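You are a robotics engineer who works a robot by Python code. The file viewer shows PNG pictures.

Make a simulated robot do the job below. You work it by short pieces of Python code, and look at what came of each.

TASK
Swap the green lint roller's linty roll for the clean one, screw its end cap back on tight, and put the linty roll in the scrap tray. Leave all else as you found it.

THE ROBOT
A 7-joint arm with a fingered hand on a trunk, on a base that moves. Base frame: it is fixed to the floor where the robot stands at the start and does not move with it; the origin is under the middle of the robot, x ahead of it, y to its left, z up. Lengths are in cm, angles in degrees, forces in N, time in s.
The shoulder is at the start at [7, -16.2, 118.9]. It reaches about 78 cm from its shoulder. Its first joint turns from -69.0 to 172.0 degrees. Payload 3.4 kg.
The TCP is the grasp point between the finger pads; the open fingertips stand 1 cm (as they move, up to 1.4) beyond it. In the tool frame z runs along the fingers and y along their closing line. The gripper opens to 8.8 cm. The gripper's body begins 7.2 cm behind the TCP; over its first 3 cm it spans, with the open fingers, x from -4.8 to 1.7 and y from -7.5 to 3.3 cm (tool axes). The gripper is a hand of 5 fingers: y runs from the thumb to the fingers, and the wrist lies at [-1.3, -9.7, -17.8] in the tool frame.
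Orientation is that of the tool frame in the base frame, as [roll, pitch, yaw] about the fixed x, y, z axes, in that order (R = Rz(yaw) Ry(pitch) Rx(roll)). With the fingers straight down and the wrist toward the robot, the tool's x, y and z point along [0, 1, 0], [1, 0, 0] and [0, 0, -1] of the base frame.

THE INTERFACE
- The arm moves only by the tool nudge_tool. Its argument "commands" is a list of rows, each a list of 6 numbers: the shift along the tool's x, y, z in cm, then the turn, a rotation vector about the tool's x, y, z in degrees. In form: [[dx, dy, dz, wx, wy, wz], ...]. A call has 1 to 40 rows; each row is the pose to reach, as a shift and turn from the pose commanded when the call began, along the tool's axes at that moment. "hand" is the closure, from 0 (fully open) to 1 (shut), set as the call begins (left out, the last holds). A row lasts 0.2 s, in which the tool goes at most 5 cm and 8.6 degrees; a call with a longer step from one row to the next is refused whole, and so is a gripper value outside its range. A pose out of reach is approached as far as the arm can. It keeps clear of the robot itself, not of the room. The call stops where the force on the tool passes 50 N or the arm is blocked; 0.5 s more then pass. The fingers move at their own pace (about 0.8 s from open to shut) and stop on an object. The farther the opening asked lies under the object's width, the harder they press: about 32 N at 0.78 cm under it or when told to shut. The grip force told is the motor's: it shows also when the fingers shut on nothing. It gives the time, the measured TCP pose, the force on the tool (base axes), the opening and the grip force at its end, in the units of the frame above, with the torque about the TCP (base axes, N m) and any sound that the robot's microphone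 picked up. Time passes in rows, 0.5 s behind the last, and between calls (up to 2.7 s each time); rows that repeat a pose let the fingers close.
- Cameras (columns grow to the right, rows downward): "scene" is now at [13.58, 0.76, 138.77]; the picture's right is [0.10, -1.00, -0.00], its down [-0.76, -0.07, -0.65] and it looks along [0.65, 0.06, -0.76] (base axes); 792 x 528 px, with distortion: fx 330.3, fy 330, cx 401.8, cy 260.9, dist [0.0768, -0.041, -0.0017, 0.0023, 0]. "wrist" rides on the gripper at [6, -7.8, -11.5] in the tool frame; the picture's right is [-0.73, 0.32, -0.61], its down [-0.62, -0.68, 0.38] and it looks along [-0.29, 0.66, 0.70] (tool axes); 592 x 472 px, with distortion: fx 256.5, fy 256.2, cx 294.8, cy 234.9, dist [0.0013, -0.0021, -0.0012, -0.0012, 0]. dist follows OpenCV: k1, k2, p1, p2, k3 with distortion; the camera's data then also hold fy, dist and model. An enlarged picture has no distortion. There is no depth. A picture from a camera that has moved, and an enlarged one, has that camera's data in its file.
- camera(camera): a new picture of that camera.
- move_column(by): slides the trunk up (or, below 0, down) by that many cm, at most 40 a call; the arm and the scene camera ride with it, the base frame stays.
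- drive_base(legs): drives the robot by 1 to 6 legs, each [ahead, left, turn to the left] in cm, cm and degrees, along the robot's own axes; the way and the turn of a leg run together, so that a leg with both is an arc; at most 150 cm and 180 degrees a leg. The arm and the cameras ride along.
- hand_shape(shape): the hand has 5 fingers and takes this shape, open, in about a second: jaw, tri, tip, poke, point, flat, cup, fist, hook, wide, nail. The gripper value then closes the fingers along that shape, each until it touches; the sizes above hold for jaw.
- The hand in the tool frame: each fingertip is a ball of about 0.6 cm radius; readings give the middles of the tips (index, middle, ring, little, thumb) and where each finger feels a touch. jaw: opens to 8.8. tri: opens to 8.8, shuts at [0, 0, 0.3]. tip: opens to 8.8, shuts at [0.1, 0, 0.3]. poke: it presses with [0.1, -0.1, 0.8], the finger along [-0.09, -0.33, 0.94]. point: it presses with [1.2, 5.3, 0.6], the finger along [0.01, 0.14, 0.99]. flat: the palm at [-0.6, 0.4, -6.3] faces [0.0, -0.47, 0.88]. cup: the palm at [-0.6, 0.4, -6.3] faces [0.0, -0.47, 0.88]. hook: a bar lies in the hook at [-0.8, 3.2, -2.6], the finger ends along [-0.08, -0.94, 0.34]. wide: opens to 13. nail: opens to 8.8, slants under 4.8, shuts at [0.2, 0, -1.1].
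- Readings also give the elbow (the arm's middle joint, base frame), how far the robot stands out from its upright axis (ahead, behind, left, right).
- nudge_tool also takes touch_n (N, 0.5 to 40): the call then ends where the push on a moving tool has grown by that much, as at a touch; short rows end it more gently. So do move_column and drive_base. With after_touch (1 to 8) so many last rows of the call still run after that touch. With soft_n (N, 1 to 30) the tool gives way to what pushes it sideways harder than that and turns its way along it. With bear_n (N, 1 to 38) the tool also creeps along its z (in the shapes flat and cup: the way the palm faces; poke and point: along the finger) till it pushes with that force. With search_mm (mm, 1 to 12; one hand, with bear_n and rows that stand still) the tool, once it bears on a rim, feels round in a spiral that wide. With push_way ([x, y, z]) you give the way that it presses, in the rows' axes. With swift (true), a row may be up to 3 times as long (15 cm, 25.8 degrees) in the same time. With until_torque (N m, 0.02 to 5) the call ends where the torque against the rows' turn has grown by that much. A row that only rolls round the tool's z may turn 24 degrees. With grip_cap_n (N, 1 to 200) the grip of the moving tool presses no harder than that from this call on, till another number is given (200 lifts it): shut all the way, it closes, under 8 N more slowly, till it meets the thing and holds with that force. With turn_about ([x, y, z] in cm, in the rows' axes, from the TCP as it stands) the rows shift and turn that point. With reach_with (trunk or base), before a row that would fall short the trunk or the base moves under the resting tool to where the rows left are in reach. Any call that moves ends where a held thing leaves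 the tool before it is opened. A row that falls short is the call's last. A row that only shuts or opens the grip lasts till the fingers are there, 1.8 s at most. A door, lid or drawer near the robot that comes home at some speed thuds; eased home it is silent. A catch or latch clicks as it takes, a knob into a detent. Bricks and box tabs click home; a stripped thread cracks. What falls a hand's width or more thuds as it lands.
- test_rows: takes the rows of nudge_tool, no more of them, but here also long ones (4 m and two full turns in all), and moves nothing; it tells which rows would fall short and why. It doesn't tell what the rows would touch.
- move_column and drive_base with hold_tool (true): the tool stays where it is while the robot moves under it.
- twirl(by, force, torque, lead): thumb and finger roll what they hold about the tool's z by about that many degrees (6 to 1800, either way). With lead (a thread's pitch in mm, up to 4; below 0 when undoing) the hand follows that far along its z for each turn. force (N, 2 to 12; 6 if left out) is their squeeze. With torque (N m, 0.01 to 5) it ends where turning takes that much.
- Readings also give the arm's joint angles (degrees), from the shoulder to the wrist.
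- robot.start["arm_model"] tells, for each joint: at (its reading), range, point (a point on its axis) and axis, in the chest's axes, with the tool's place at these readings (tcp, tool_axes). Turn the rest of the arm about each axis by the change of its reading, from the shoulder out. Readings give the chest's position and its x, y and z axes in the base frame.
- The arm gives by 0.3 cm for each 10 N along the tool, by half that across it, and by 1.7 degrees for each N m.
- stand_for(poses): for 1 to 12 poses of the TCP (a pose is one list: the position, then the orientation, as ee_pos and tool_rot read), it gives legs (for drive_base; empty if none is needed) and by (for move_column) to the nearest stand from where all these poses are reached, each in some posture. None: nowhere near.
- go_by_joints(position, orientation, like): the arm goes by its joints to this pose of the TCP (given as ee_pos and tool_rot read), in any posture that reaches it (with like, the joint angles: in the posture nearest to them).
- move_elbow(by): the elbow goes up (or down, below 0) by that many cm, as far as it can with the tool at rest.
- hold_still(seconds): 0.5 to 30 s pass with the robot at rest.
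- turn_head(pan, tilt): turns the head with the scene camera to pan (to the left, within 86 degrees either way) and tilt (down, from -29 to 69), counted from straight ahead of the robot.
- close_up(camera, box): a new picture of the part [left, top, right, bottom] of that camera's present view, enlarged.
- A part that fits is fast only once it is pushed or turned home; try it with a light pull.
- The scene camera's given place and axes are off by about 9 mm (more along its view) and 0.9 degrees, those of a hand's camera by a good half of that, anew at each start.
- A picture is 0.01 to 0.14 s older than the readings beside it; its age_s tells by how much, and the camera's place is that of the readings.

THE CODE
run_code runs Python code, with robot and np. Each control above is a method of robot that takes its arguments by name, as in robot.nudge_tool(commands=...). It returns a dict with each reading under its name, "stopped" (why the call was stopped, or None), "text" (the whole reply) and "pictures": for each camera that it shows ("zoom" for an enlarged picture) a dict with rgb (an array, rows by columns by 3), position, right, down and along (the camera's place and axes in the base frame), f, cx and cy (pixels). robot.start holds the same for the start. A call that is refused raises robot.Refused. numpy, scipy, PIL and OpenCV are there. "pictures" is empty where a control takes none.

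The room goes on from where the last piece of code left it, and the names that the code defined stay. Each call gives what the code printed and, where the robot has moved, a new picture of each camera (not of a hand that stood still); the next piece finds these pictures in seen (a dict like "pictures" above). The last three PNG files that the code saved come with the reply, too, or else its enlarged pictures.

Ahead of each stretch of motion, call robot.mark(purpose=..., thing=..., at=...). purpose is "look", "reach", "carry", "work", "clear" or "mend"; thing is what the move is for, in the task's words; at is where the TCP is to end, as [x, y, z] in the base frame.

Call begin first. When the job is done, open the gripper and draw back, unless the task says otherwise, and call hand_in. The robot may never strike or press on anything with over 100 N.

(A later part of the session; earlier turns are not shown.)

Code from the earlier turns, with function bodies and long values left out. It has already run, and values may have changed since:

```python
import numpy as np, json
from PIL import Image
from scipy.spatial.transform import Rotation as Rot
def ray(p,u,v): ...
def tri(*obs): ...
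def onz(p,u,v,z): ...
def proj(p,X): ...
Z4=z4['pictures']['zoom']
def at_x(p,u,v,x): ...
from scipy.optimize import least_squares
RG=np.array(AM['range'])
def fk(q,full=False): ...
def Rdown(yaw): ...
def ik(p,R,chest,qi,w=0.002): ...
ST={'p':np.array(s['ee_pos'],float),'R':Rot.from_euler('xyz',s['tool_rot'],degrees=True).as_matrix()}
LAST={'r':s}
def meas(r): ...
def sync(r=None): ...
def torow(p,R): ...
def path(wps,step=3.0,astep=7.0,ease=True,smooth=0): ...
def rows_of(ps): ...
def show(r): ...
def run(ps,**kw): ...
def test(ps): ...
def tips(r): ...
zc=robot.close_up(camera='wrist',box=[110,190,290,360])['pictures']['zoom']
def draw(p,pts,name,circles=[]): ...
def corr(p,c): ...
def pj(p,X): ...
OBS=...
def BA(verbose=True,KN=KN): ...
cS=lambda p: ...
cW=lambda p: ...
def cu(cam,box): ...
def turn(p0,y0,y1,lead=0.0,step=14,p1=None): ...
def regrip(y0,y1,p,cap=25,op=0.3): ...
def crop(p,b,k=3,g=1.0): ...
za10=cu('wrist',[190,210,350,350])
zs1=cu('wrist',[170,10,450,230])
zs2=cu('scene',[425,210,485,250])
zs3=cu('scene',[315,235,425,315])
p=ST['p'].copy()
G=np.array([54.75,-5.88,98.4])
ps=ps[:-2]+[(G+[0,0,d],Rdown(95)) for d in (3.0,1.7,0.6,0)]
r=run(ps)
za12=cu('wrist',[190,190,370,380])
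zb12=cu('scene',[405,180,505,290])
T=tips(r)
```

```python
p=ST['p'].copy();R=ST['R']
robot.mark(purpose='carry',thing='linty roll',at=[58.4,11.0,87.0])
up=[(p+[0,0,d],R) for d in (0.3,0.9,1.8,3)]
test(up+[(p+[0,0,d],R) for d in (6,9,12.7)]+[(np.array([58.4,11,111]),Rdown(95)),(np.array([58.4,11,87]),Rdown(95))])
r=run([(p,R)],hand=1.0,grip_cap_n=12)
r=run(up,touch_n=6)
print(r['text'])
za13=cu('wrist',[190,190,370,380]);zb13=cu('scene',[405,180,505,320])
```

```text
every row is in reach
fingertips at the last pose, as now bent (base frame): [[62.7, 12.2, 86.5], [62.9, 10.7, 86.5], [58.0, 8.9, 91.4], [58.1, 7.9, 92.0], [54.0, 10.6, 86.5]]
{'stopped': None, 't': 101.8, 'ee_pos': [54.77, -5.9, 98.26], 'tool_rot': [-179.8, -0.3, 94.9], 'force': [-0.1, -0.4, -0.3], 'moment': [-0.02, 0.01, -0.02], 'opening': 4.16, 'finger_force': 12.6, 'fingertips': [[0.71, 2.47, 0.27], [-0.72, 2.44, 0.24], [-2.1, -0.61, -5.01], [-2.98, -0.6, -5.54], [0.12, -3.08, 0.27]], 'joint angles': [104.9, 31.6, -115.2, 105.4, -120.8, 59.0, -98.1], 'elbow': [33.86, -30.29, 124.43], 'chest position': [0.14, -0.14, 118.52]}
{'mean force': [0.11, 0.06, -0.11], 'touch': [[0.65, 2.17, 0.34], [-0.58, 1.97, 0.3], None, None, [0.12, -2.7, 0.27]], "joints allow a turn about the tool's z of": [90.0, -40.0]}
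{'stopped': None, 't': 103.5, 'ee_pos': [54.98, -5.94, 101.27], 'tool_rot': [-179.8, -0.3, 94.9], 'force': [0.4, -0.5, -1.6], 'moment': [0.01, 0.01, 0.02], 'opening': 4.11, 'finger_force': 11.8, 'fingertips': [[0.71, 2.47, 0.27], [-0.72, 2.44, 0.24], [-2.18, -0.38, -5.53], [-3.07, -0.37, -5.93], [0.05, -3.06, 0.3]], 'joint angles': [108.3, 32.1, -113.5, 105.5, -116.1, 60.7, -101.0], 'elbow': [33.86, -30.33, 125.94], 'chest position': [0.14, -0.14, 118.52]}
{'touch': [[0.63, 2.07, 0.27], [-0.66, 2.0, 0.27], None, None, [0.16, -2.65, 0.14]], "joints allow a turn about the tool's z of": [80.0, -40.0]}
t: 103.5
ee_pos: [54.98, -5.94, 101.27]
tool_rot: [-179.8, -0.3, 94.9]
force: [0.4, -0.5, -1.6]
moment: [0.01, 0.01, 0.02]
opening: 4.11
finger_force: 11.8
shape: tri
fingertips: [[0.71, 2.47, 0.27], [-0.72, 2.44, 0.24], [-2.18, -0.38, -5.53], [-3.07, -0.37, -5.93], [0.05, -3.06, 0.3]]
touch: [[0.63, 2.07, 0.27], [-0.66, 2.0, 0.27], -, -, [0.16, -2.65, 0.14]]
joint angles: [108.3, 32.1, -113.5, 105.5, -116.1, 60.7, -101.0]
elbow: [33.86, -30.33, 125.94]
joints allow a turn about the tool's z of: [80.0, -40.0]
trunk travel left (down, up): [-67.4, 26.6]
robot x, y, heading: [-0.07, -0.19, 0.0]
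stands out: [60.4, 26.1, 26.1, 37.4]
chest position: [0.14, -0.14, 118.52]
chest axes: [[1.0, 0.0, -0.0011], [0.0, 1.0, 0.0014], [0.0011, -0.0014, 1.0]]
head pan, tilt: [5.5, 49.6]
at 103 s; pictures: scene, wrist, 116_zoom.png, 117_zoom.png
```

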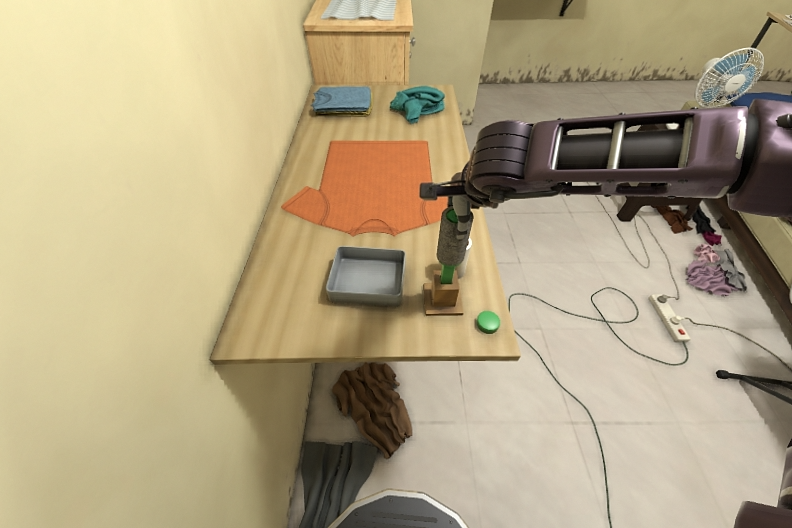

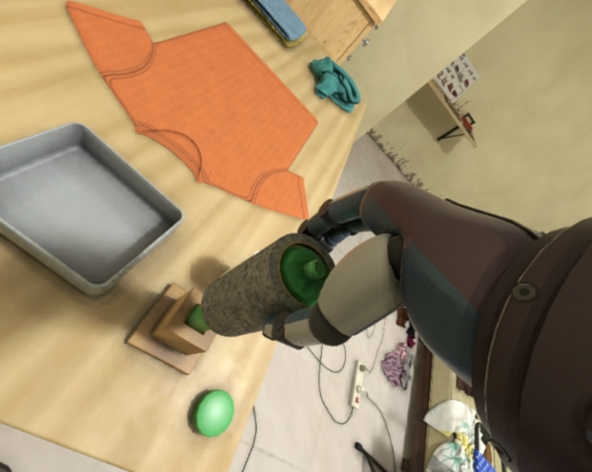

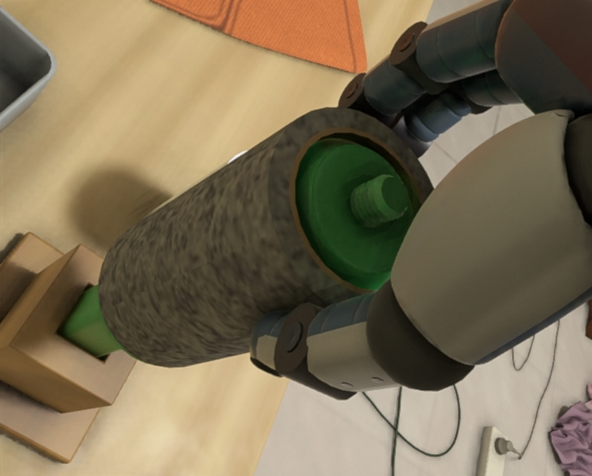

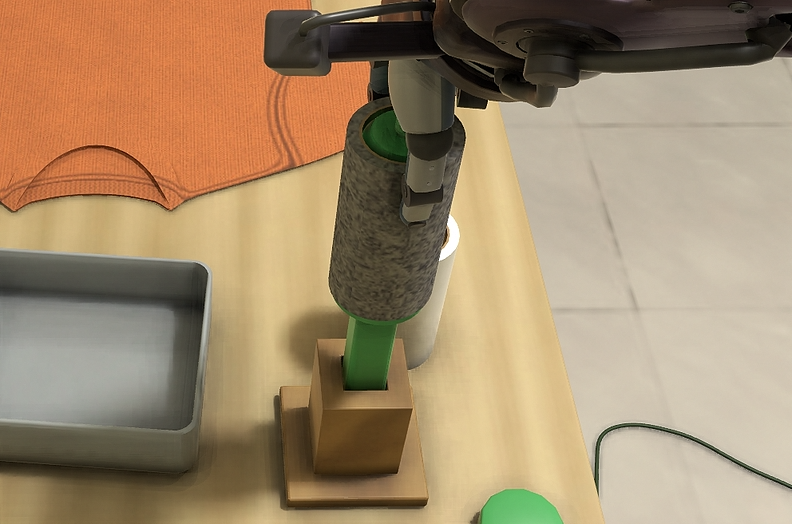

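```python
z=cu('wrist',[265,225,345,315]);Image.fromarray(crop(z,[0,0,592,476],1.6,.55)).save('a.png')
z=cu('scene',[425,240,485,300]);Image.fromarray(crop(z,[0,0,792,524],1.3,.7)).save('b.png')
z=cu('scene',[425,190,490,250]);Image.fromarray(crop(z,[0,0,792,524],1.3,.6)).save('c.png')
```

```text
at 103 s; pictures: a.png, b.png, c.png
```

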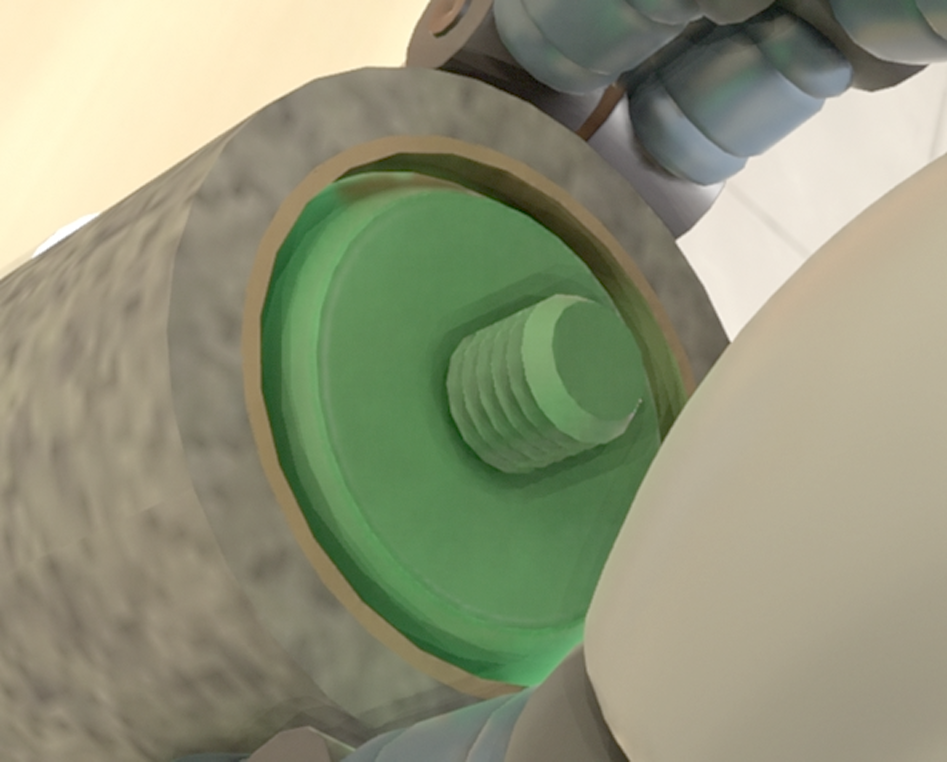

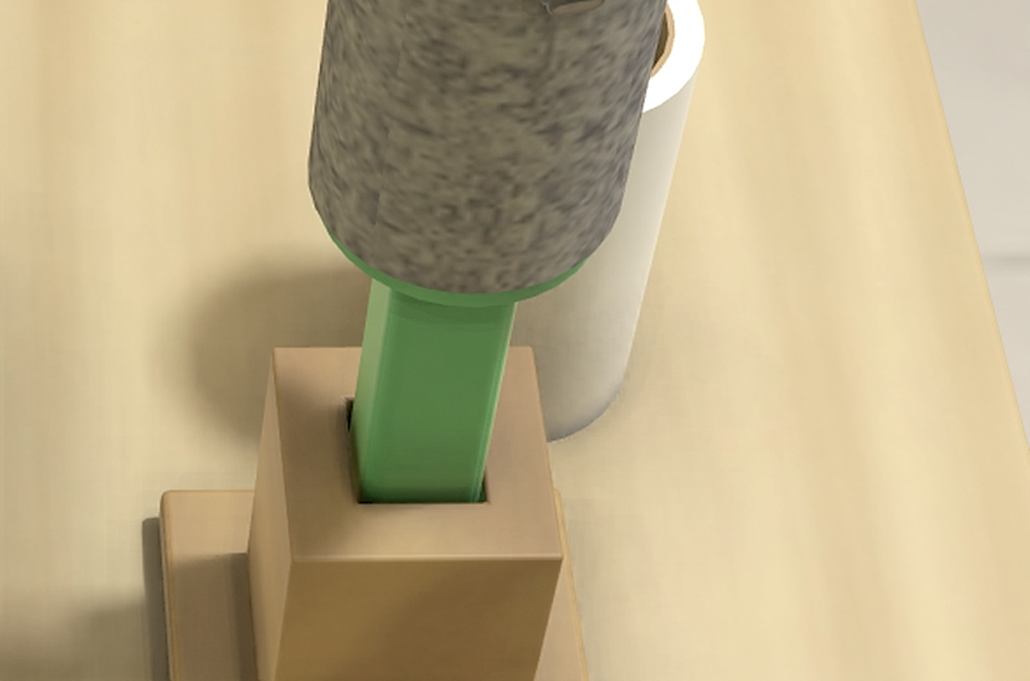

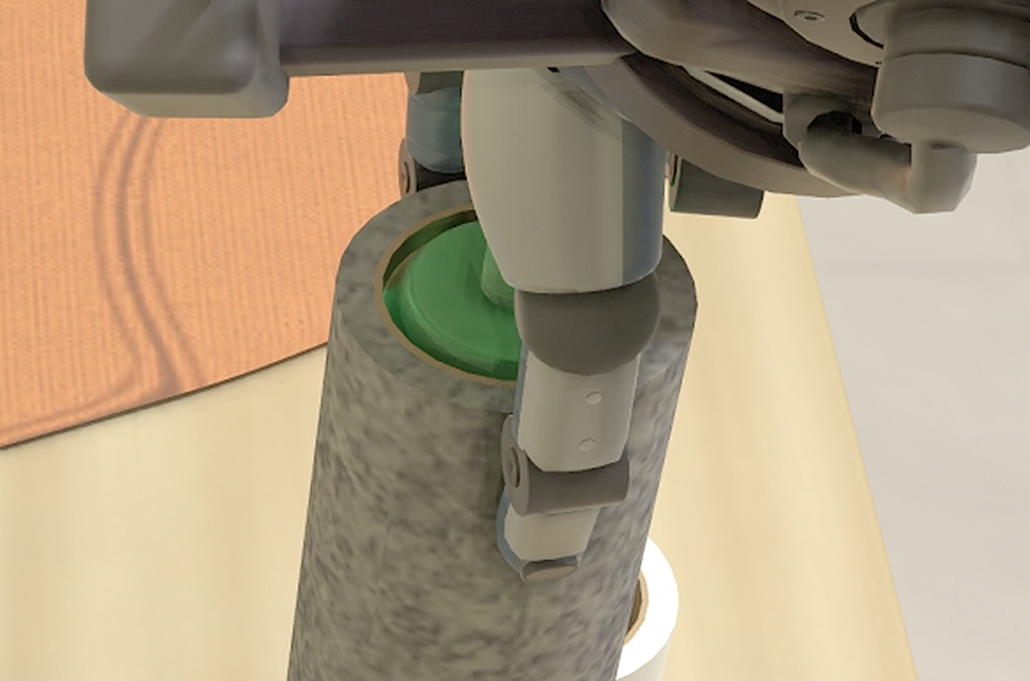

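```python
robot.mark(purpose='mend',thing='linty roll',at=[54.8,-5.85,99.2])
p=ST['p'].copy();print(p)
n=7
ps=[(p+np.array([0.05,0.05,-2.2])*t,Rdown(95+35*t)) for t in np.linspace(0,1,n+1)[1:]]
ps+=[ps[-1]]*2
r=run(ps,until_torque=0.5)
print(r['text'])
za14=cu('wrist',[190,190,370,380]);zb14=cu('scene',[405,180,505,320])
```

```text
[ 54.75  -5.88 101.4 ]
{'stopped': None, 't': 105.3, 'ee_pos': [54.99, -5.86, 99.18], 'tool_rot': [179.9, -0.2, 130.0], 'force': [0.4, 0.2, 1.9], 'moment': [-0.02, -0.02, 0.01], 'opening': 3.99, 'finger_force': 12.1, 'fingertips': [[0.71, 2.47, 0.27], [-0.78, 2.24, 0.46], [-2.18, -0.38, -5.53], [-3.07, -0.37, -5.93], [0.05, -3.06, 0.3]], 'joint angles': [104.1, 37.2, -114.2, 99.1, -98.4, 38.6, -151.4], 'elbow': [32.42, -32.66, 123.96], 'chest position': [0.17, -0.21, 118.73]}
{'mean force': [1.15, 0.19, 2.27], 'touch': [[0.63, 2.09, 0.28], [-0.54, 2.01, 0.4], None, None, [0.2, -2.65, 0.17]], "joints allow a turn about the tool's z of": [120.0, -10.0]}
t: 105.3
ee_pos: [54.99, -5.86, 99.18]
tool_rot: [179.9, -0.2, 130.0]
force: [0.4, 0.2, 1.9]
mean force: [1.15, 0.19, 2.27]
moment: [-0.02, -0.02, 0.01]
opening: 3.99
finger_force: 12.1
shape: tri
fingertips: [[0.71, 2.47, 0.27], [-0.78, 2.24, 0.46], [-2.18, -0.38, -5.53], [-3.07, -0.37, -5.93], [0.05, -3.06, 0.3]]
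touch: [[0.63, 2.09, 0.28], [-0.54, 2.01, 0.4], -, -, [0.2, -2.65, 0.17]]
joint angles: [104.1, 37.2, -114.2, 99.1, -98.4, 38.6, -151.4]
elbow: [32.42, -32.66, 123.96]
joints allow a turn about the tool's z of: [120.0, -10.0]
trunk travel left (down, up): [-67.4, 26.6]
robot x, y, heading: [-0.07, -0.19, 0.0]
stands out: [60.0, 26.1, 26.1, 40.3]
chest position: [0.17, -0.21, 118.73]
chest axes: [[1.0, 0.0, -0.001], [0.0, 1.0, 0.0015], [0.001, -0.0015, 1.0]]
head pan, tilt: [5.5, 49.6]
at 105 s; pictures: scene, wrist, 123_zoom.png, 124_zoom.png
```

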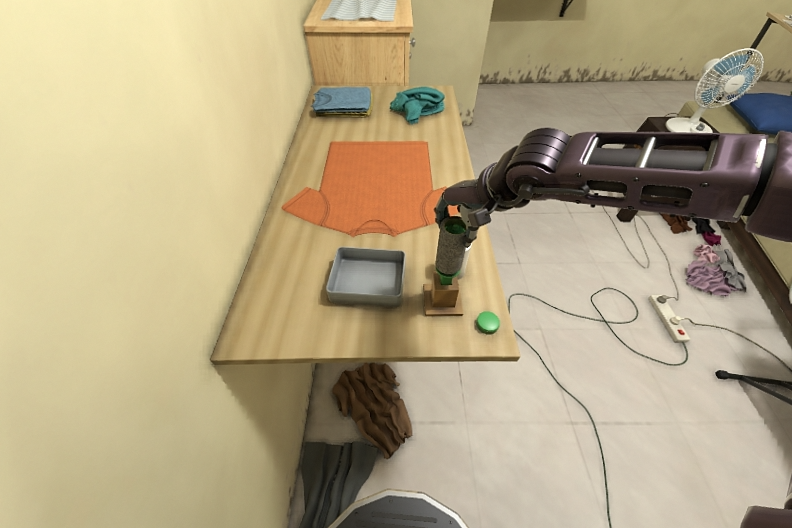

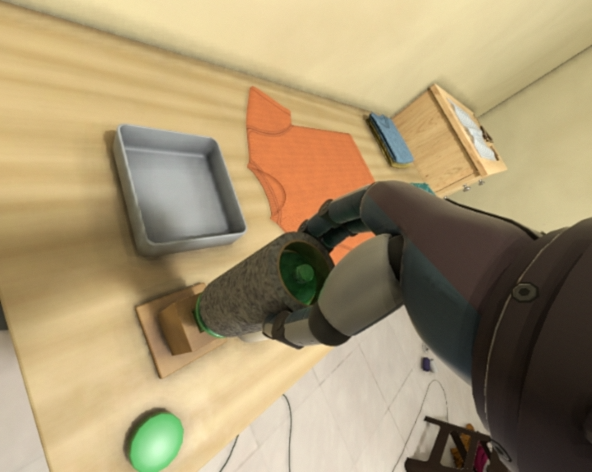

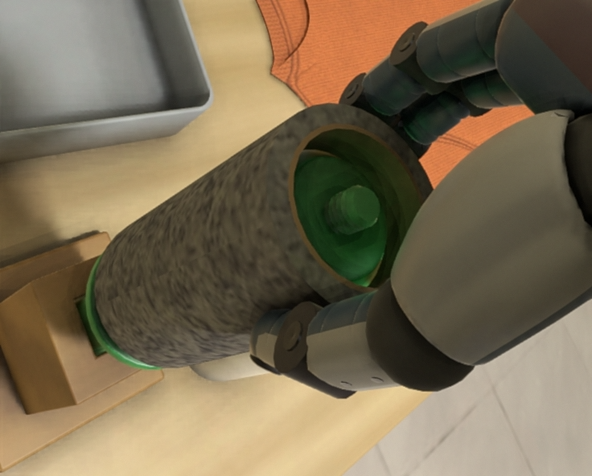

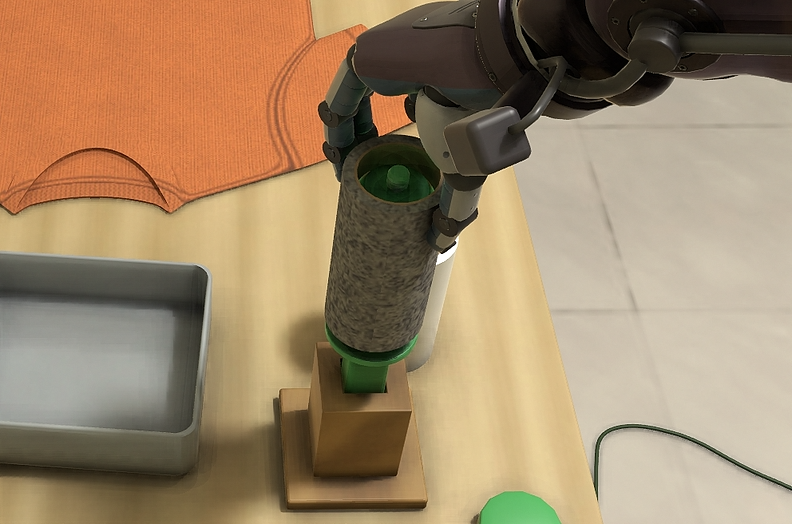

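```python
def helix(ax0,ax1,y0,y1,n,offs=(0,-0.28),ease=True):
    w=np.ones(n)
    if ease: w[0]=w[-1]=0.5
    u=np.cumsum(w)/w.sum();o=np.array([offs[0],offs[1],0.]);out=[]
    for t in u:
        R=Rdown(y0+(y1-y0)*t);out.append((np.array(ax0)+(np.array(ax1)-np.array(ax0))*t-R@o,R))
    return out
robot.mark(purpose='carry',thing='linty roll',at=[58.4,11.0,87.0])
a0=ST['p']+ST['R']@np.array([0,-0.28,0]);print(a0)
a0=np.array([54.68,-5.88,a0[2]])
ps=helix(a0,a0+[0,0,4.5],130,25,14);ps+=[ps[-1]]*2
r=run(ps,until_torque=0.5)
print(r['text'])
za14=cu('wrist',[170,190,370,390]);zb14=cu('scene',[405,180,505,320])
```

```text
[54.58550756 -6.00998053 99.2       ]
{'stopped': None, 't': 108.6, 'ee_pos': [54.84, -6.11, 103.66], 'tool_rot': [-179.8, 0.2, 25.0], 'force': [-1.8, -0.1, -1.9], 'moment': [0.0, 0.02, 0.04], 'opening': 3.93, 'finger_force': 12.6, 'fingertips': [[0.81, 2.38, 0.38], [-0.77, 2.33, 0.33], [-2.18, -0.38, -5.53], [-3.07, -0.37, -5.93], [0.2, -3.11, 0.18]], 'joint angles': [122.1, 2.4, -135.6, 83.1, -77.5, 80.3, -49.3], 'elbow': [34.22, -15.63, 133.33], 'chest position': [0.08, -0.07, 118.69]}
{'mean force': [-1.98, -0.09, -1.83], 'touch': [[0.71, 2.12, 0.26], [-0.69, 2.01, 0.32], None, None, [0.18, -2.67, 0.19]], "joints allow a turn about the tool's z of": [10.0, -110.0]}
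t: 108.6
ee_pos: [54.84, -6.11, 103.66]
tool_rot: [-179.8, 0.2, 25.0]
force: [-1.8, -0.1, -1.9]
mean force: [-1.98, -0.09, -1.83]
moment: [0.0, 0.02, 0.04]
opening: 3.93
finger_force: 12.6
shape: tri
fingertips: [[0.81, 2.38, 0.38], [-0.77, 2.33, 0.33], [-2.18, -0.38, -5.53], [-3.07, -0.37, -5.93], [0.2, -3.11, 0.18]]
touch: [[0.71, 2.12, 0.26], [-0.69, 2.01, 0.32], -, -, [0.18, -2.67, 0.19]]
joint angles: [122.1, 2.4, -135.6, 83.1, -77.5, 80.3, -49.3]
elbow: [34.22, -15.63, 133.33]
joints allow a turn about the tool's z of: [10.0, -110.0]
trunk travel left (down, up): [-67.4, 26.6]
robot x, y, heading: [-0.07, -0.19, 0.0]
stands out: [58.4, 26.1, 26.1, 26.1]
chest position: [0.08, -0.07, 118.69]
chest axes: [[1.0, 0.0, -0.001], [0.0, 1.0, 0.001], [0.001, -0.001, 1.0]]
head pan, tilt: [5.5, 49.6]
at 109 s; pictures: scene, wrist, 127_zoom.png, 128_zoom.png
```

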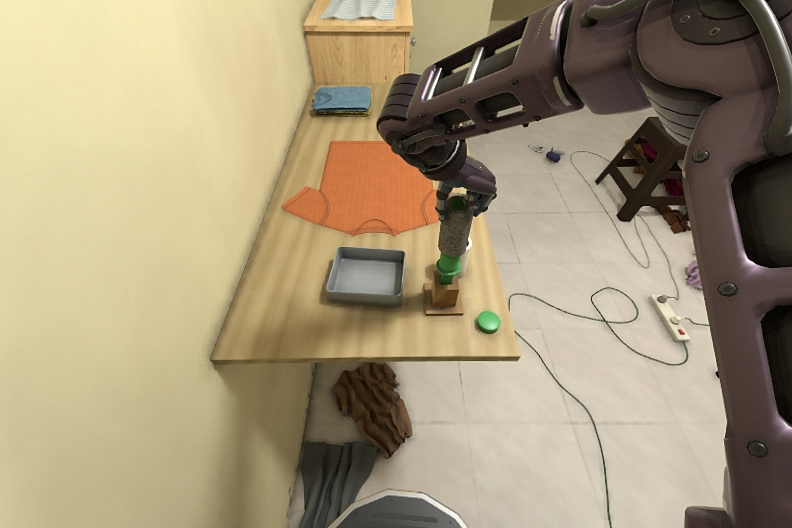

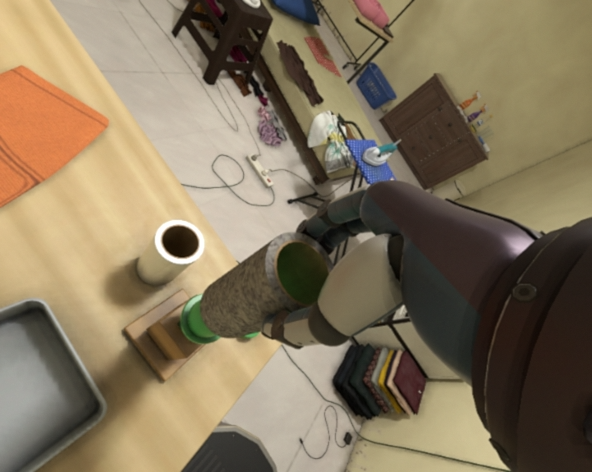

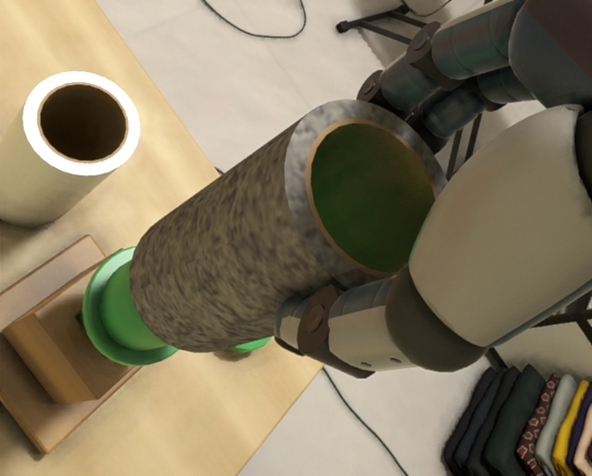

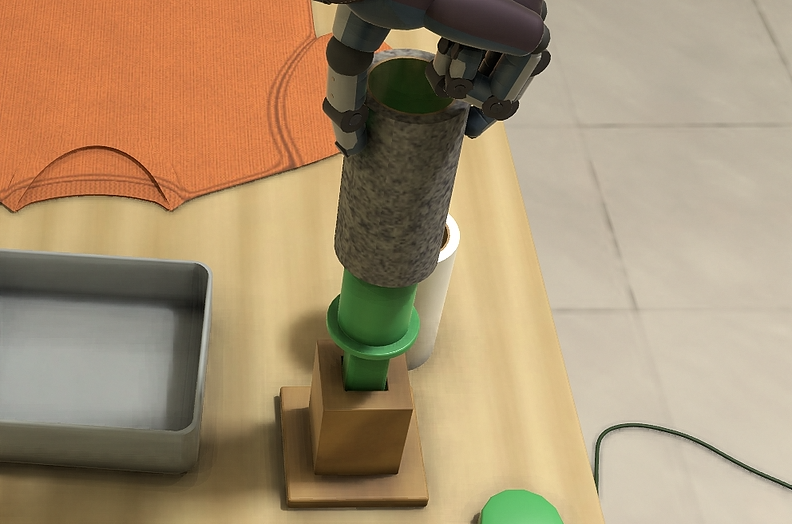

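```python
a0=ST['p']+ST['R']@np.array([0.1,-0.3,0]);print(a0)
a0=np.array([54.6,-5.84,a0[2]])
ps=helix(a0,a0+[0,0,7.6],25,95,14,offs=(0.1,-0.3));ps+=[ps[-1]]*1
r=run(ps,until_torque=0.5)
za15=cu('wrist',[130,190,370,390]);zb15=cu('scene',[405,170,505,320])
```

```text
[ 54.76217841  -5.81961202 103.7       ]
{'stopped': None, 't': 112.5, 'ee_pos': [55.1, -6.01, 111.15], 'tool_rot': [-179.8, 0.0, 95.0], 'force': [0.4, 0.6, -0.6], 'moment': [-0.01, -0.01, -0.04], 'opening': 3.96, 'finger_force': 11.5, 'fingertips': [[0.7, 2.45, 0.29], [-0.77, 2.33, 0.33], [-2.18, -0.38, -5.53], [-3.07, -0.37, -5.93], [-0.05, -3.14, 0.4]], 'joint angles': [129.3, 27.2, -124.4, 101.6, -93.9, 54.1, -109.4], 'elbow': [30.25, -28.71, 135.47], 'chest position': [0.07, -0.08, 118.75]}
{'touch': [[0.58, 2.16, 0.31], [-0.71, 1.88, 0.34], None, None, [-0.06, -2.67, 0.32]], "joints allow a turn about the tool's z of": [70.0, -40.0]}
at 113 s; pictures: scene, wrist, 131_zoom.png, 132_zoom.png
```

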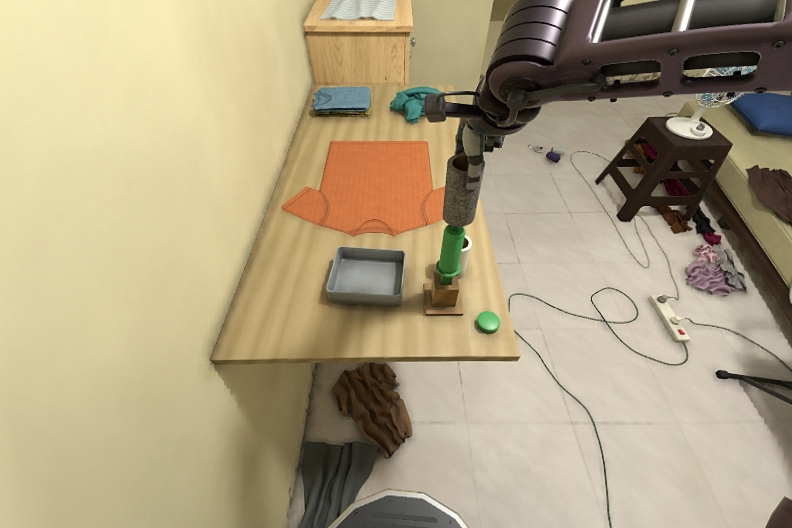

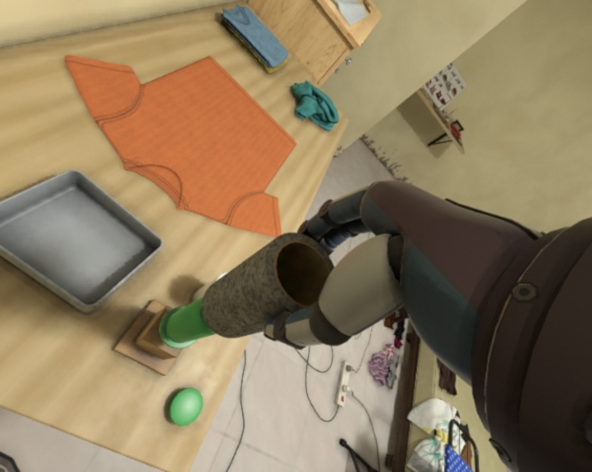

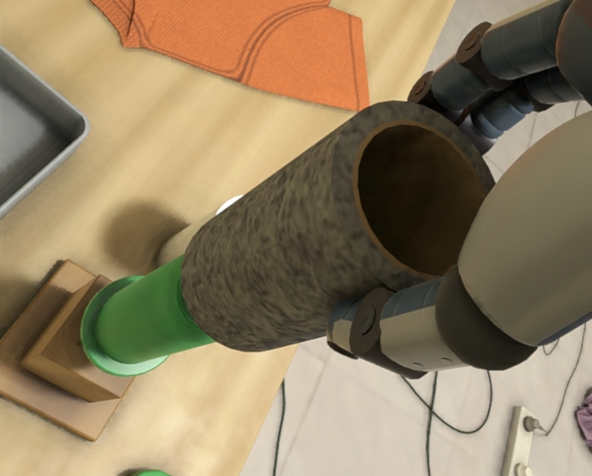

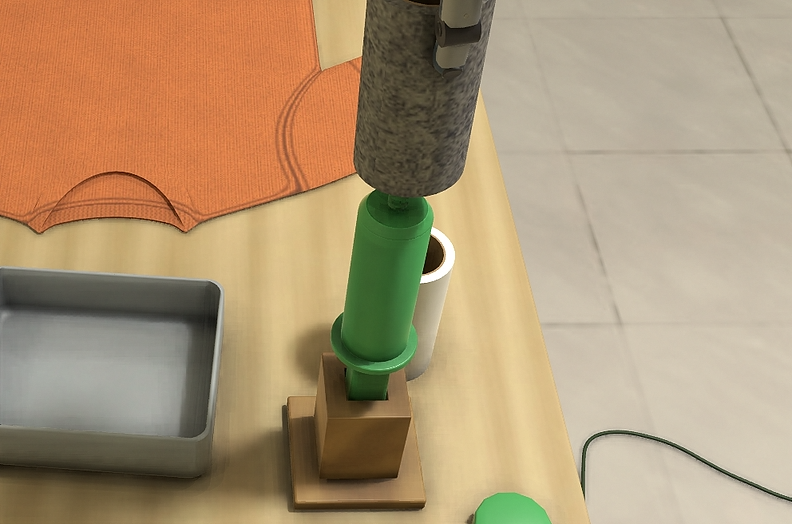

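```python
REF_ROLL=(ST['p'].copy(),meas(LAST['r']))
ps=path([(np.array([56.2,0.5,111.3]),Rdown(95)),(np.array([58.3,9.0,105.0]),Rdown(95)),(np.array([58.6,10.9,97.0]),Rdown(95)),(np.array([58.6,10.9,88.5]),Rdown(95))],step=3,smooth=1)
r=run(ps)
p=ST['p'].copy()
r=run([(p-[0,0,d],ST['R']) for d in np.arange(0.35,2.9,0.3)],touch_n=2.5)
za16=cu('wrist',[100,190,370,420]);zb16=cu('scene',[310,200,440,320])
```

```text
{'stopped': None, 't': 115.8, 'ee_pos': [58.57, 10.96, 88.38], 'tool_rot': [-179.8, 0.1, 95.0], 'force': [0.2, 0.5, 0.5], 'moment': [0.02, 0.01, 0.02], 'opening': 3.94, 'finger_force': 11.9, 'fingertips': [[0.7, 2.45, 0.29], [-0.81, 2.33, 0.31], [-2.18, -0.38, -5.53], [-3.07, -0.37, -5.93], [-0.05, -3.14, 0.4]], 'joint angles': [87.8, -1.4, -113.6, 68.9, -123.6, 56.8, -95.9], 'elbow': [37.74, -12.69, 115.83], 'chest position': [0.08, -0.03, 118.4]}
{'touch': [[0.64, 2.16, 0.28], [-0.67, 1.87, 0.49], None, None, [-0.01, -2.64, 0.26]], "joints allow a turn about the tool's z of": [50.0, -40.0]}
{'stopped': "stopped in row 7: the force on the tool changed by as much as was asked; the commanded pose now lies on the row's line, as far along as the tool got", 't': 117.7, 'ee_pos': [58.51, 10.97, 86.71], 'tool_rot': [-179.7, 0.0, 95.0], 'force': [0.2, -0.6, -0.5], 'moment': [0.02, 0.01, 0.04], 'opening': 3.96, 'finger_force': 11.7, 'fingertips': [[0.7, 2.45, 0.29], [-0.87, 2.35, 0.33], [-2.18, -0.38, -5.53], [-3.07, -0.37, -5.93], [-0.05, -3.14, 0.4]], 'joint angles': [83.9, -1.5, -111.0, 66.8, -127.1, 57.4, -97.3], 'elbow': [37.81, -12.45, 113.99], 'chest position': [0.08, -0.04, 118.4]}
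{'touch': [[0.59, 2.07, 0.37], [-0.74, 1.91, 0.21], None, None, [0.0, -2.67, 0.35]], "joints allow a turn about the tool's z of": [50.0, -40.0], 'stopped in row 7': "the force on the tool changed by as much as was asked; the commanded pose now lies on the row's line, as far along as the tool got"}
at 118 s; pictures: scene, wrist, 136_zoom.png, 137_zoom.png
```

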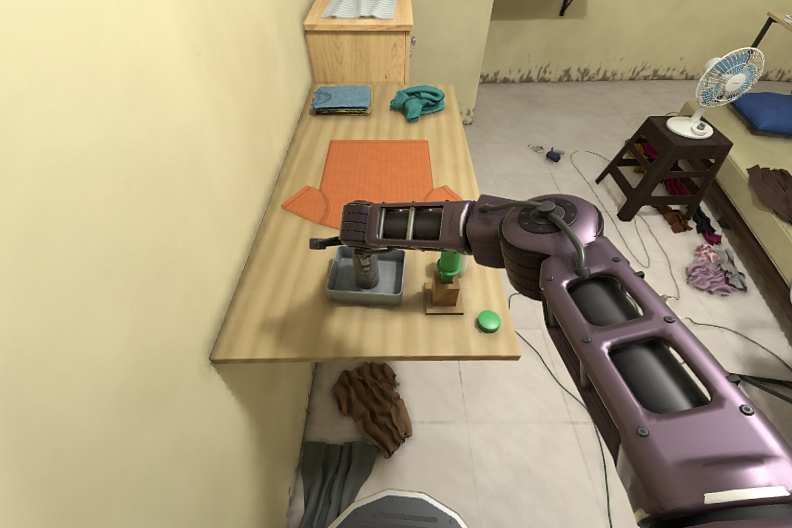

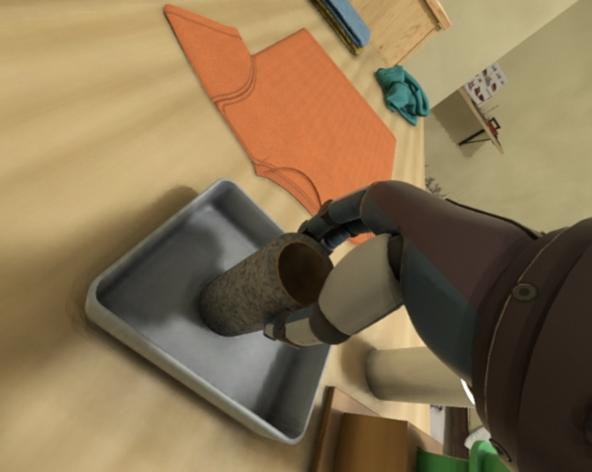

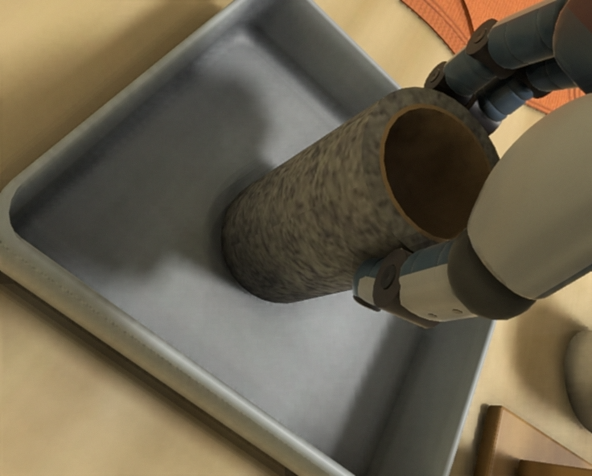

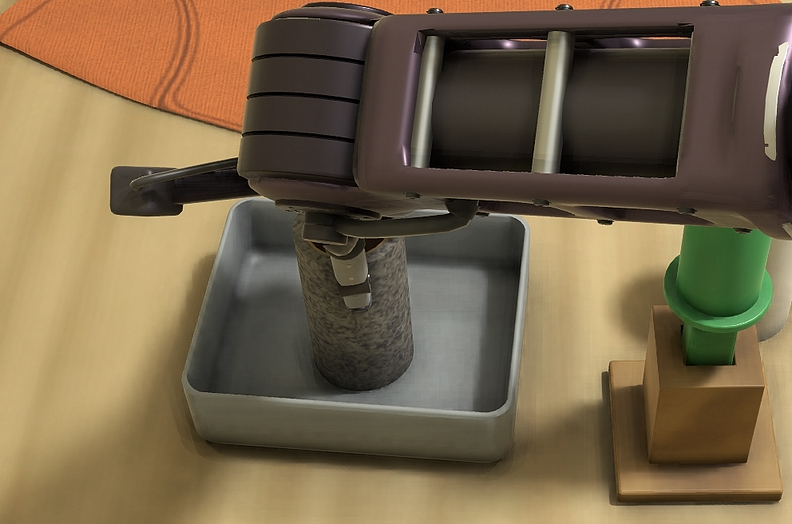

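```python
Wt=np.array([63.2,-8.35,86.6]);p=ST['p'].copy()
def clear_sp(p,R,el=None):
    parts={'cam':([6,-7.8,-11.5],2.2),'wrist':([-1.3,-9.7,-17.8],5),'heel':([-1.3,-6,-12],3.8),'palm':([-1.3,-1,-8],3.6),'thumb':([0,-5,-2],1.3),'fing':([0,5.3,-2],1.8)}
    out={}
    for k,(v,rad) in parts.items():
        X=p+R@np.array(v);z=np.clip(X[2],80,100.);out[k]=round(float(np.linalg.norm(X-[54.7,-5.75,z])-rad-1.9),1)
    return out
for y in (140,145,150,155,160):
    print(y,clear_sp(Wt,Rdown(y)))
    ps=[(p+[0,0,6],Rdown(95)),(np.array([60,6,104.5]),Rdown(105)),(np.array([63,-6,105]),Rdown(135)),(Wt+[0,0,13],Rdown(y)),(Wt+[0,0,6],Rdown(y)),(Wt,Rdown(y))]
    test(path(ps,step=3.5))
```

```text
140 {'cam': 0.7, 'wrist': 5.3, 'heel': 4.1, 'palm': 4.3, 'thumb': 5.1, 'fing': 8.3}
would fall short: row 11, 12, 13, 14, 15, 16, 17, 18 (row 11: joint 7 at its end (1 is at the shoulder); short by 1.3 cm and 3.0 degrees; another posture of the arm reaches the last pose; with reach_with the robot looks for a place from which the rows are in reach)
fingertips at the last pose, as now bent (base frame): [[64.3, -6.1, 86.3], [65.4, -7.2, 86.3], [64.7, -10.1, 92.1], [65.4, -10.7, 92.5], [61.4, -10.9, 86.3]]
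145 {'cam': 1.5, 'wrist': 5.9, 'heel': 4.6, 'palm': 4.4, 'thumb': 5.5, 'fing': 8.0}
would fall short: row 11, 12, 13, 14, 15, 16, 17, 18 (row 11: joint 7 at its end (1 is at the shoulder); short by 1.3 cm and 3.0 degrees; another posture of the arm reaches the last pose; with reach_with the robot looks for a place from which the rows are in reach)
fingertips at the last pose, as now bent (base frame): [[64.1, -6.0, 86.3], [65.3, -7.0, 86.3], [64.9, -10.0, 92.1], [65.6, -10.5, 92.5], [61.6, -11.0, 86.3]]
150 {'cam': 2.3, 'wrist': 6.4, 'heel': 5.0, 'palm': 4.5, 'thumb': 6.0, 'fing': 7.6}
would fall short: row 11, 12, 13, 14, 15, 16, 17, 18 (row 11: joint 7 at its end (1 is at the shoulder); short by 2.2 cm and 5.0 degrees; another posture of the arm reaches the last pose; with reach_with the robot looks for a place from which the rows are in reach)
fingertips at the last pose, as now bent (base frame): [[63.9, -6.0, 86.3], [65.1, -6.8, 86.3], [65.0, -9.9, 92.1], [65.8, -10.3, 92.5], [61.8, -11.2, 86.3]]
155 {'cam': 3.0, 'wrist': 7.0, 'heel': 5.5, 'palm': 4.6, 'thumb': 6.4, 'fing': 7.3}
would fall short: row 11, 12, 13, 14, 15, 16, 17, 18, 19 (row 11: joint 7 at its end (1 is at the shoulder); short by 1.8 cm and 4.0 degrees; another posture of the arm reaches the last pose; with reach_with the robot looks for a place from which the rows are in reach)
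fingertips at the last pose, as now bent (base frame): [[63.7, -5.9, 86.3], [65.0, -6.7, 86.3], [65.1, -9.7, 92.1], [65.9, -10.1, 92.5], [62.1, -11.3, 86.3]]
160 {'cam': 3.8, 'wrist': 7.5, 'heel': 5.9, 'palm': 4.7, 'thumb': 6.8, 'fing': 6.9}
would fall short: row 11, 12, 13, 14, 15, 16, 17, 18, 19 (row 11: joint 7 at its end (1 is at the shoulder); short by 2.4 cm and 7.0 degrees; another posture of the arm reaches the last pose; with reach_with the robot looks for a place from which the rows are in reach)
fingertips at the last pose, as now bent (base frame): [[63.5, -5.9, 86.3], [64.8, -6.5, 86.3], [65.2, -9.6, 92.1], [66.1, -9.9, 92.5], [62.3, -11.4, 86.3]]
at 118 s; pictures: scene, wrist
```

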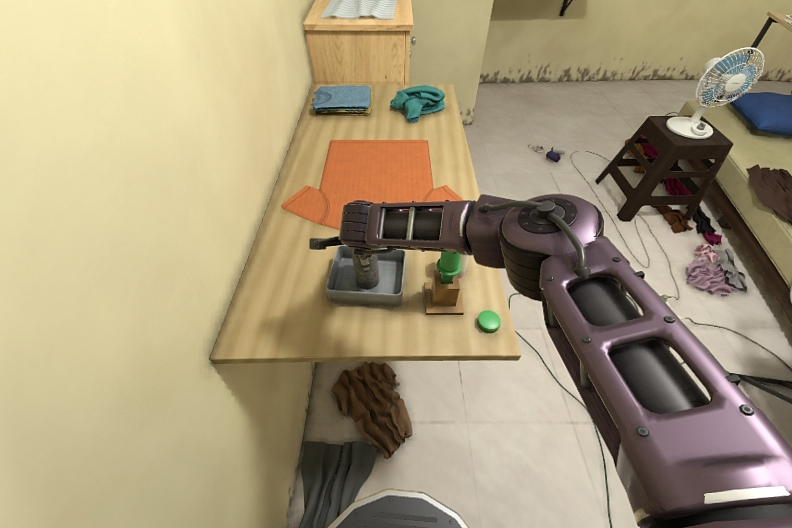

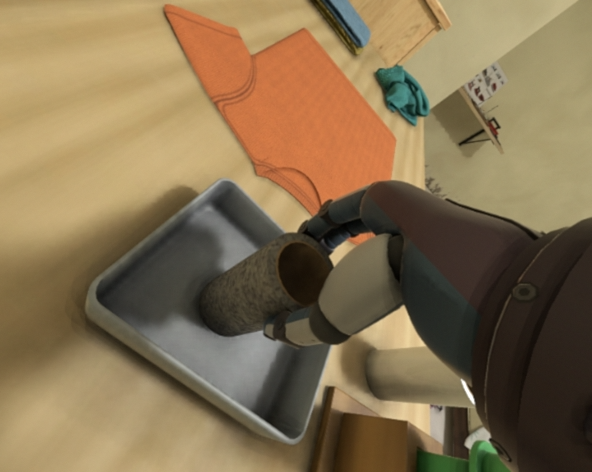

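```python
def Rt(yaw,ty=0,tx=0): return Rdown(yaw)@Rot.from_euler('y',ty,degrees=True).as_matrix()@Rot.from_euler('x',tx,degrees=True).as_matrix()
qn=np.array(LAST['r']['joint angles'])
def fore_clear(q,ch):
    P=fk(q,True)[2]+ch;e,w=P[3],P[5]
    return round(min(np.linalg.norm(e+(w-e)*t-[54.7,-5.75,np.clip((e+(w-e)*t)[2],80,100)]) for t in np.linspace(0,1,30))-4.5-1.9,1)
for h in (0,8,15):
    ch=np.array([0.1,-0.1,118.6+h])
    for y,ty in [(0,0),(10,0),(20,0),(145,0),(155,0),(120,20),(130,15),(130,25),(140,15),(140,25),(150,20)]:
        R=Rt(y,ty);q,e=ik(Wt,R,ch,np.array([90,25,-120,80,-120,45,-120 if y>90 else -40.]))
        c=clear_sp(Wt,R)
        print(h,y,ty,round(e,2),q.round(0),min(c,key=c.get),min(c.values()),'fore',fore_clear(q,ch))
```

```text
0 0 0 2.18 [  85.  -11. -147.   25.  -71.   81.  -55.] palm 1.9 fore 1.2
0 10 0 0.36 [  80.  -14. -147.   12.  -74.   81.  -69.] heel 1.2 fore 1.2
0 20 0 0.0 [  83.   -3. -121.   35. -104.   81.  -64.] heel 0.1 fore 0.8
0 145 0 3.08 [  94.   18. -147.   59. -164.  -24.  -88.] cam 1.5 fore 6.6
0 155 0 3.41 [  92.   16. -147.   50. -164.  -35.  -95.] cam 3.0 fore 7.7
0 120 20 3.12 [  71.   32.  -85.   66.  -90.   39. -172.] cam 1.0 fore 6.1
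0 130 15 5.43 [  78.   32.  -98.   72.  -90.   34. -172.] cam 1.4 fore 4.8
0 130 25 7.7 [  70.   33.  -84.   72.  -90.   41. -172.] cam 3.4 fore 5.6
0 140 15 8.8 [  83.   32. -107.   78.  -90.   30. -172.] cam 2.8 fore 4.0
0 140 25 11.24 [  74.   34.  -90.   77.  -90.   40. -172.] cam 4.7 fore 4.7
0 150 20 13.47 [  84.   33. -109.   83.  -90.   30. -172.] cam 5.0 fore 3.6
8 0 0 3.76 [  71.  -12. -124.   12.  -99.   80.  -57.] palm 1.9 fore 1.9
8 10 0 2.45 [  70.  -12. -120.   12. -105.   76.  -64.] heel 1.2 fore 1.6
8 20 0 1.13 [  69.  -12. -118.   12. -110.   72.  -71.] heel 0.1 fore 1.2
8 145 0 1.62 [  81.   12. -147.   40. -164.  -29.  -89.] cam 1.5 fore 6.5
8 155 0 2.18 [  77.   10. -147.   30. -164.  -41.  -96.] cam 3.0 fore 7.5
8 120 20 4.78 [  66.   28.  -94.   61.  -90.   28. -172.] cam 1.0 fore 5.4
8 130 15 6.6 [  73.   28. -107.   66.  -90.   22. -172.] cam 1.4 fore 4.6
8 130 25 9.26 [  68.   30.  -95.   67.  -90.   29. -172.] cam 3.4 fore 5.3
8 140 15 1.97 [  72.    8. -147.   16. -164.  -51.  -73.] cam 2.8 fore 8.5
8 140 25 12.5 [  72.   31. -104.   72.  -90.   26. -172.] cam 4.7 fore 4.8
8 150 20 4.5 [  71.    7. -147.   13. -164.  -61.  -78.] cam 5.0 fore 9.1
15 0 0 6.21 [  65.  -11. -130.   12.  -96.   72.  -53.] palm 1.9 fore 2.2
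15 10 0 4.98 [  64.  -11. -129.   12. -100.   68.  -59.] heel 1.2 fore 1.7
15 20 0 3.74 [  63.  -11. -126.   12. -106.   64.  -66.] heel 0.1 fore 1.1
15 145 0 2.01 [  66.    5. -147.   16. -164.  -36.  -89.] cam 1.5 fore 6.2
15 155 0 3.16 [  66.    5. -147.   15. -164.  -43.  -97.] cam 3.0 fore 6.9
15 120 20 6.66 [  62.   24. -100.   54.  -90.   19. -172.] cam 1.0 fore 5.3
15 130 15 2.89 [  64.    5. -146.   12. -163.  -41.  -69.] cam 1.4 fore 7.4
15 130 25 10.94 [  64.   26. -103.   61.  -90.   19. -172.] cam 3.4 fore 5.6
15 140 15 4.3 [  65.    6. -146.   12. -164.  -46.  -76.] cam 2.8 fore 7.9
15 140 25 6.46 [  65.    7. -144.   12. -163.  -53.  -73.] cam 4.7 fore 9.2
15 150 20 6.88 [  66.    6. -147.   12. -164.  -55.  -81.] cam 5.0 fore 8.8
at 118 s; pictures: none, as the robot has not moved
```

```python
rng=np.random.default_rng(0)
def ik2(p,R,ch,qi,j=1,val=None):
    def f(q):
        a,B=fk(q)
        return np.r_[a+ch-p,Rot.from_matrix(B@R.T).as_rotvec()*30,0.05*(q[j]-val)]
    r=least_squares(f,np.clip(qi,RG[:,0]+.01,RG[:,1]-.01),bounds=(RG[:,0],RG[:,1]),max_nfev=60)
    return r.x,np.linalg.norm(r.fun[:6])
ch=np.array([0.1,-0.1,118.6])
for y in (140,150):
    print('yaw',y)
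    for j3 in (-145,-120,-100,-80,-60,-40,-20,0):
        best=None
        for qi in ([80,25,j3,70,-120,30,-140],[80,25,j3,70,-160,-30,-90],[60,25,j3,70,120,-30,20],[60,25,j3,70,150,30,-20]):
            q,e=ik2(Wt,Rdown(y),ch,np.array(qi,float),2,j3)
            if e<0.3 and abs(q[2]-j3)<8: print('  ',q.round(0),round(e,2),(fk(q,True)[2][3]+ch).round(0),fore_clear(q,ch))
for dx,dy in [(0,-10),(0,-20),(8,0),(8,-10),(8,-15),(12,-10)]:
    c2=ch+[dx,dy,0]
    print(dx,dy,[(y,round(ik(Wt,Rdown(y),c2,np.array([85,30,-115,80,-120,30,-140.]))[1],1)) for y in (140,150,160)],ik(Wt,Rdown(150),c2,np.array([85,30,-115,80,-120,30,-140.]))[0].round(0))
```

```text
yaw 140
   [  94.   18. -140.   57.  164.  -24.  -56.] 0.04 [ 37. -24. 119.] 5.7
   [  94.   18. -140.   57.  164.  -24.  -56.] 0.04 [ 37. -24. 119.] 5.7
   [  87.   23. -120.   57.  130.  -29.  -37.] 0.0 [ 36. -26. 116.] 5.7
   [  87.   23. -120.   57.  130.  -29.  -37.] 0.0 [ 36. -26. 116.] 5.7
   [  79.   26. -100.   57.  107.  -38.  -29.] 0.0 [ 35. -27. 112.] 5.7
   [  79.   26. -100.   57.  107.  -38.  -29.] 0.0 [ 35. -27. 112.] 5.7
   [ 70.  26. -80.  57.  90. -47. -27.] 0.0 [ 34. -27. 109.] 5.7
   [ 70.  26. -80.  57.  90. -47. -27.] 0.0 [ 34. -27. 109.] 5.7
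   [ 62.  23. -60.  57.  75. -56. -28.] 0.0 [ 34. -26. 106.] 5.7
   [ 62.  23. -60.  57.  75. -56. -28.] 0.0 [ 34. -26. 106.] 5.7
   [ 55.  18. -40.  57.  61. -65. -32.] 0.0 [ 33. -24. 103.] 5.7
   [ 55.  18. -40.  57.  61. -65. -32.] 0.0 [ 33. -24. 103.] 5.7
   [ 50.  10. -20.  57.  45. -74. -39.] 0.0 [ 32. -21. 101.] 5.5
   [ 50.  10. -20.  57.  45. -74. -39.] 0.0 [ 32. -21. 101.] 5.5
   [ 48.   0.  -0.  57.  28. -81. -49.] 0.0 [ 32. -16. 100.] 5.1
   [ 48.   0.  -0.  57.  28. -81. -49.] 0.0 [ 32. -16. 100.] 5.1
yaw 150
   [  86.   21. -120.   49.  144.  -38.  -58.] 0.0 [ 37. -25. 115.] 6.9
   [  86.   21. -120.   49.  144.  -38.  -58.] 0.0 [ 37. -25. 115.] 6.9
   [  79.   23. -100.   49.  120.  -44.  -50.] 0.0 [ 36. -26. 112.] 6.9
   [  79.   23. -100.   49.  120.  -44.  -50.] 0.0 [ 36. -26. 112.] 6.9
   [ 71.  23. -80.  49. 101. -52. -46.] 0.0 [ 35. -26. 109.] 6.9
   [ 71.  23. -80.  49. 101. -52. -46.] 0.0 [ 35. -26. 109.] 6.9
   [ 64.  21. -60.  49.  84. -60. -45.] 0.0 [ 34. -25. 107.] 6.9
   [ 64.  21. -60.  49.  84. -60. -45.] 0.0 [ 34. -25. 107.] 6.9
   [ 58.  16. -40.  49.  68. -68. -48.] 0.0 [ 34. -23. 104.] 6.7
   [ 58.  16. -40.  49.  68. -68. -48.] 0.0 [ 34. -23. 104.] 6.7
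   [ 54.   9. -20.  49.  51. -76. -53.] 0.0 [ 33. -20. 103.] 6.4
   [ 54.   9. -20.  49.  51. -76. -53.] 0.0 [ 33. -20. 103.] 6.4
   [ 53.   3.  -4.  48.  37. -81. -58.] 0.11 [ 33. -18. 102.] 5.9
   [ 53.   3.  -4.  48.  37. -81. -58.] 0.11 [ 33. -18. 102.] 5.9
0 -10 [(140, np.float64(2.8)), (150, np.float64(5.8)), (160, np.float64(3.6))] [  91.   15. -125.   72.  -90.   18. -172.]
0 -20 [(140, np.float64(2.5)), (150, np.float64(5.3)), (160, np.float64(8.1))] [  86.    2. -117.   60.  -90.   25. -172.]
8 0 [(140, np.float64(0.5)), (150, np.float64(3.3)), (160, np.float64(3.0))] [ 102.   28. -143.   93.  -90.    6. -172.]
8 -10 [(140, np.float64(0.0)), (150, np.float64(1.3)), (160, np.float64(1.6))] [  93.   20. -126.   84.  -90.   19. -172.]
8 -15 [(140, np.float64(0.0)), (150, np.float64(0.7)), (160, np.float64(3.7))] [  89.   14. -120.   78.  -90.   24. -172.]
12 -10 [(140, np.float64(0.0)), (150, np.float64(0.0)), (160, np.float64(0.7))] [  87.   27. -115.   92. -103.   27. -166.]
at 118 s; pictures: none, as the robot has not moved
```

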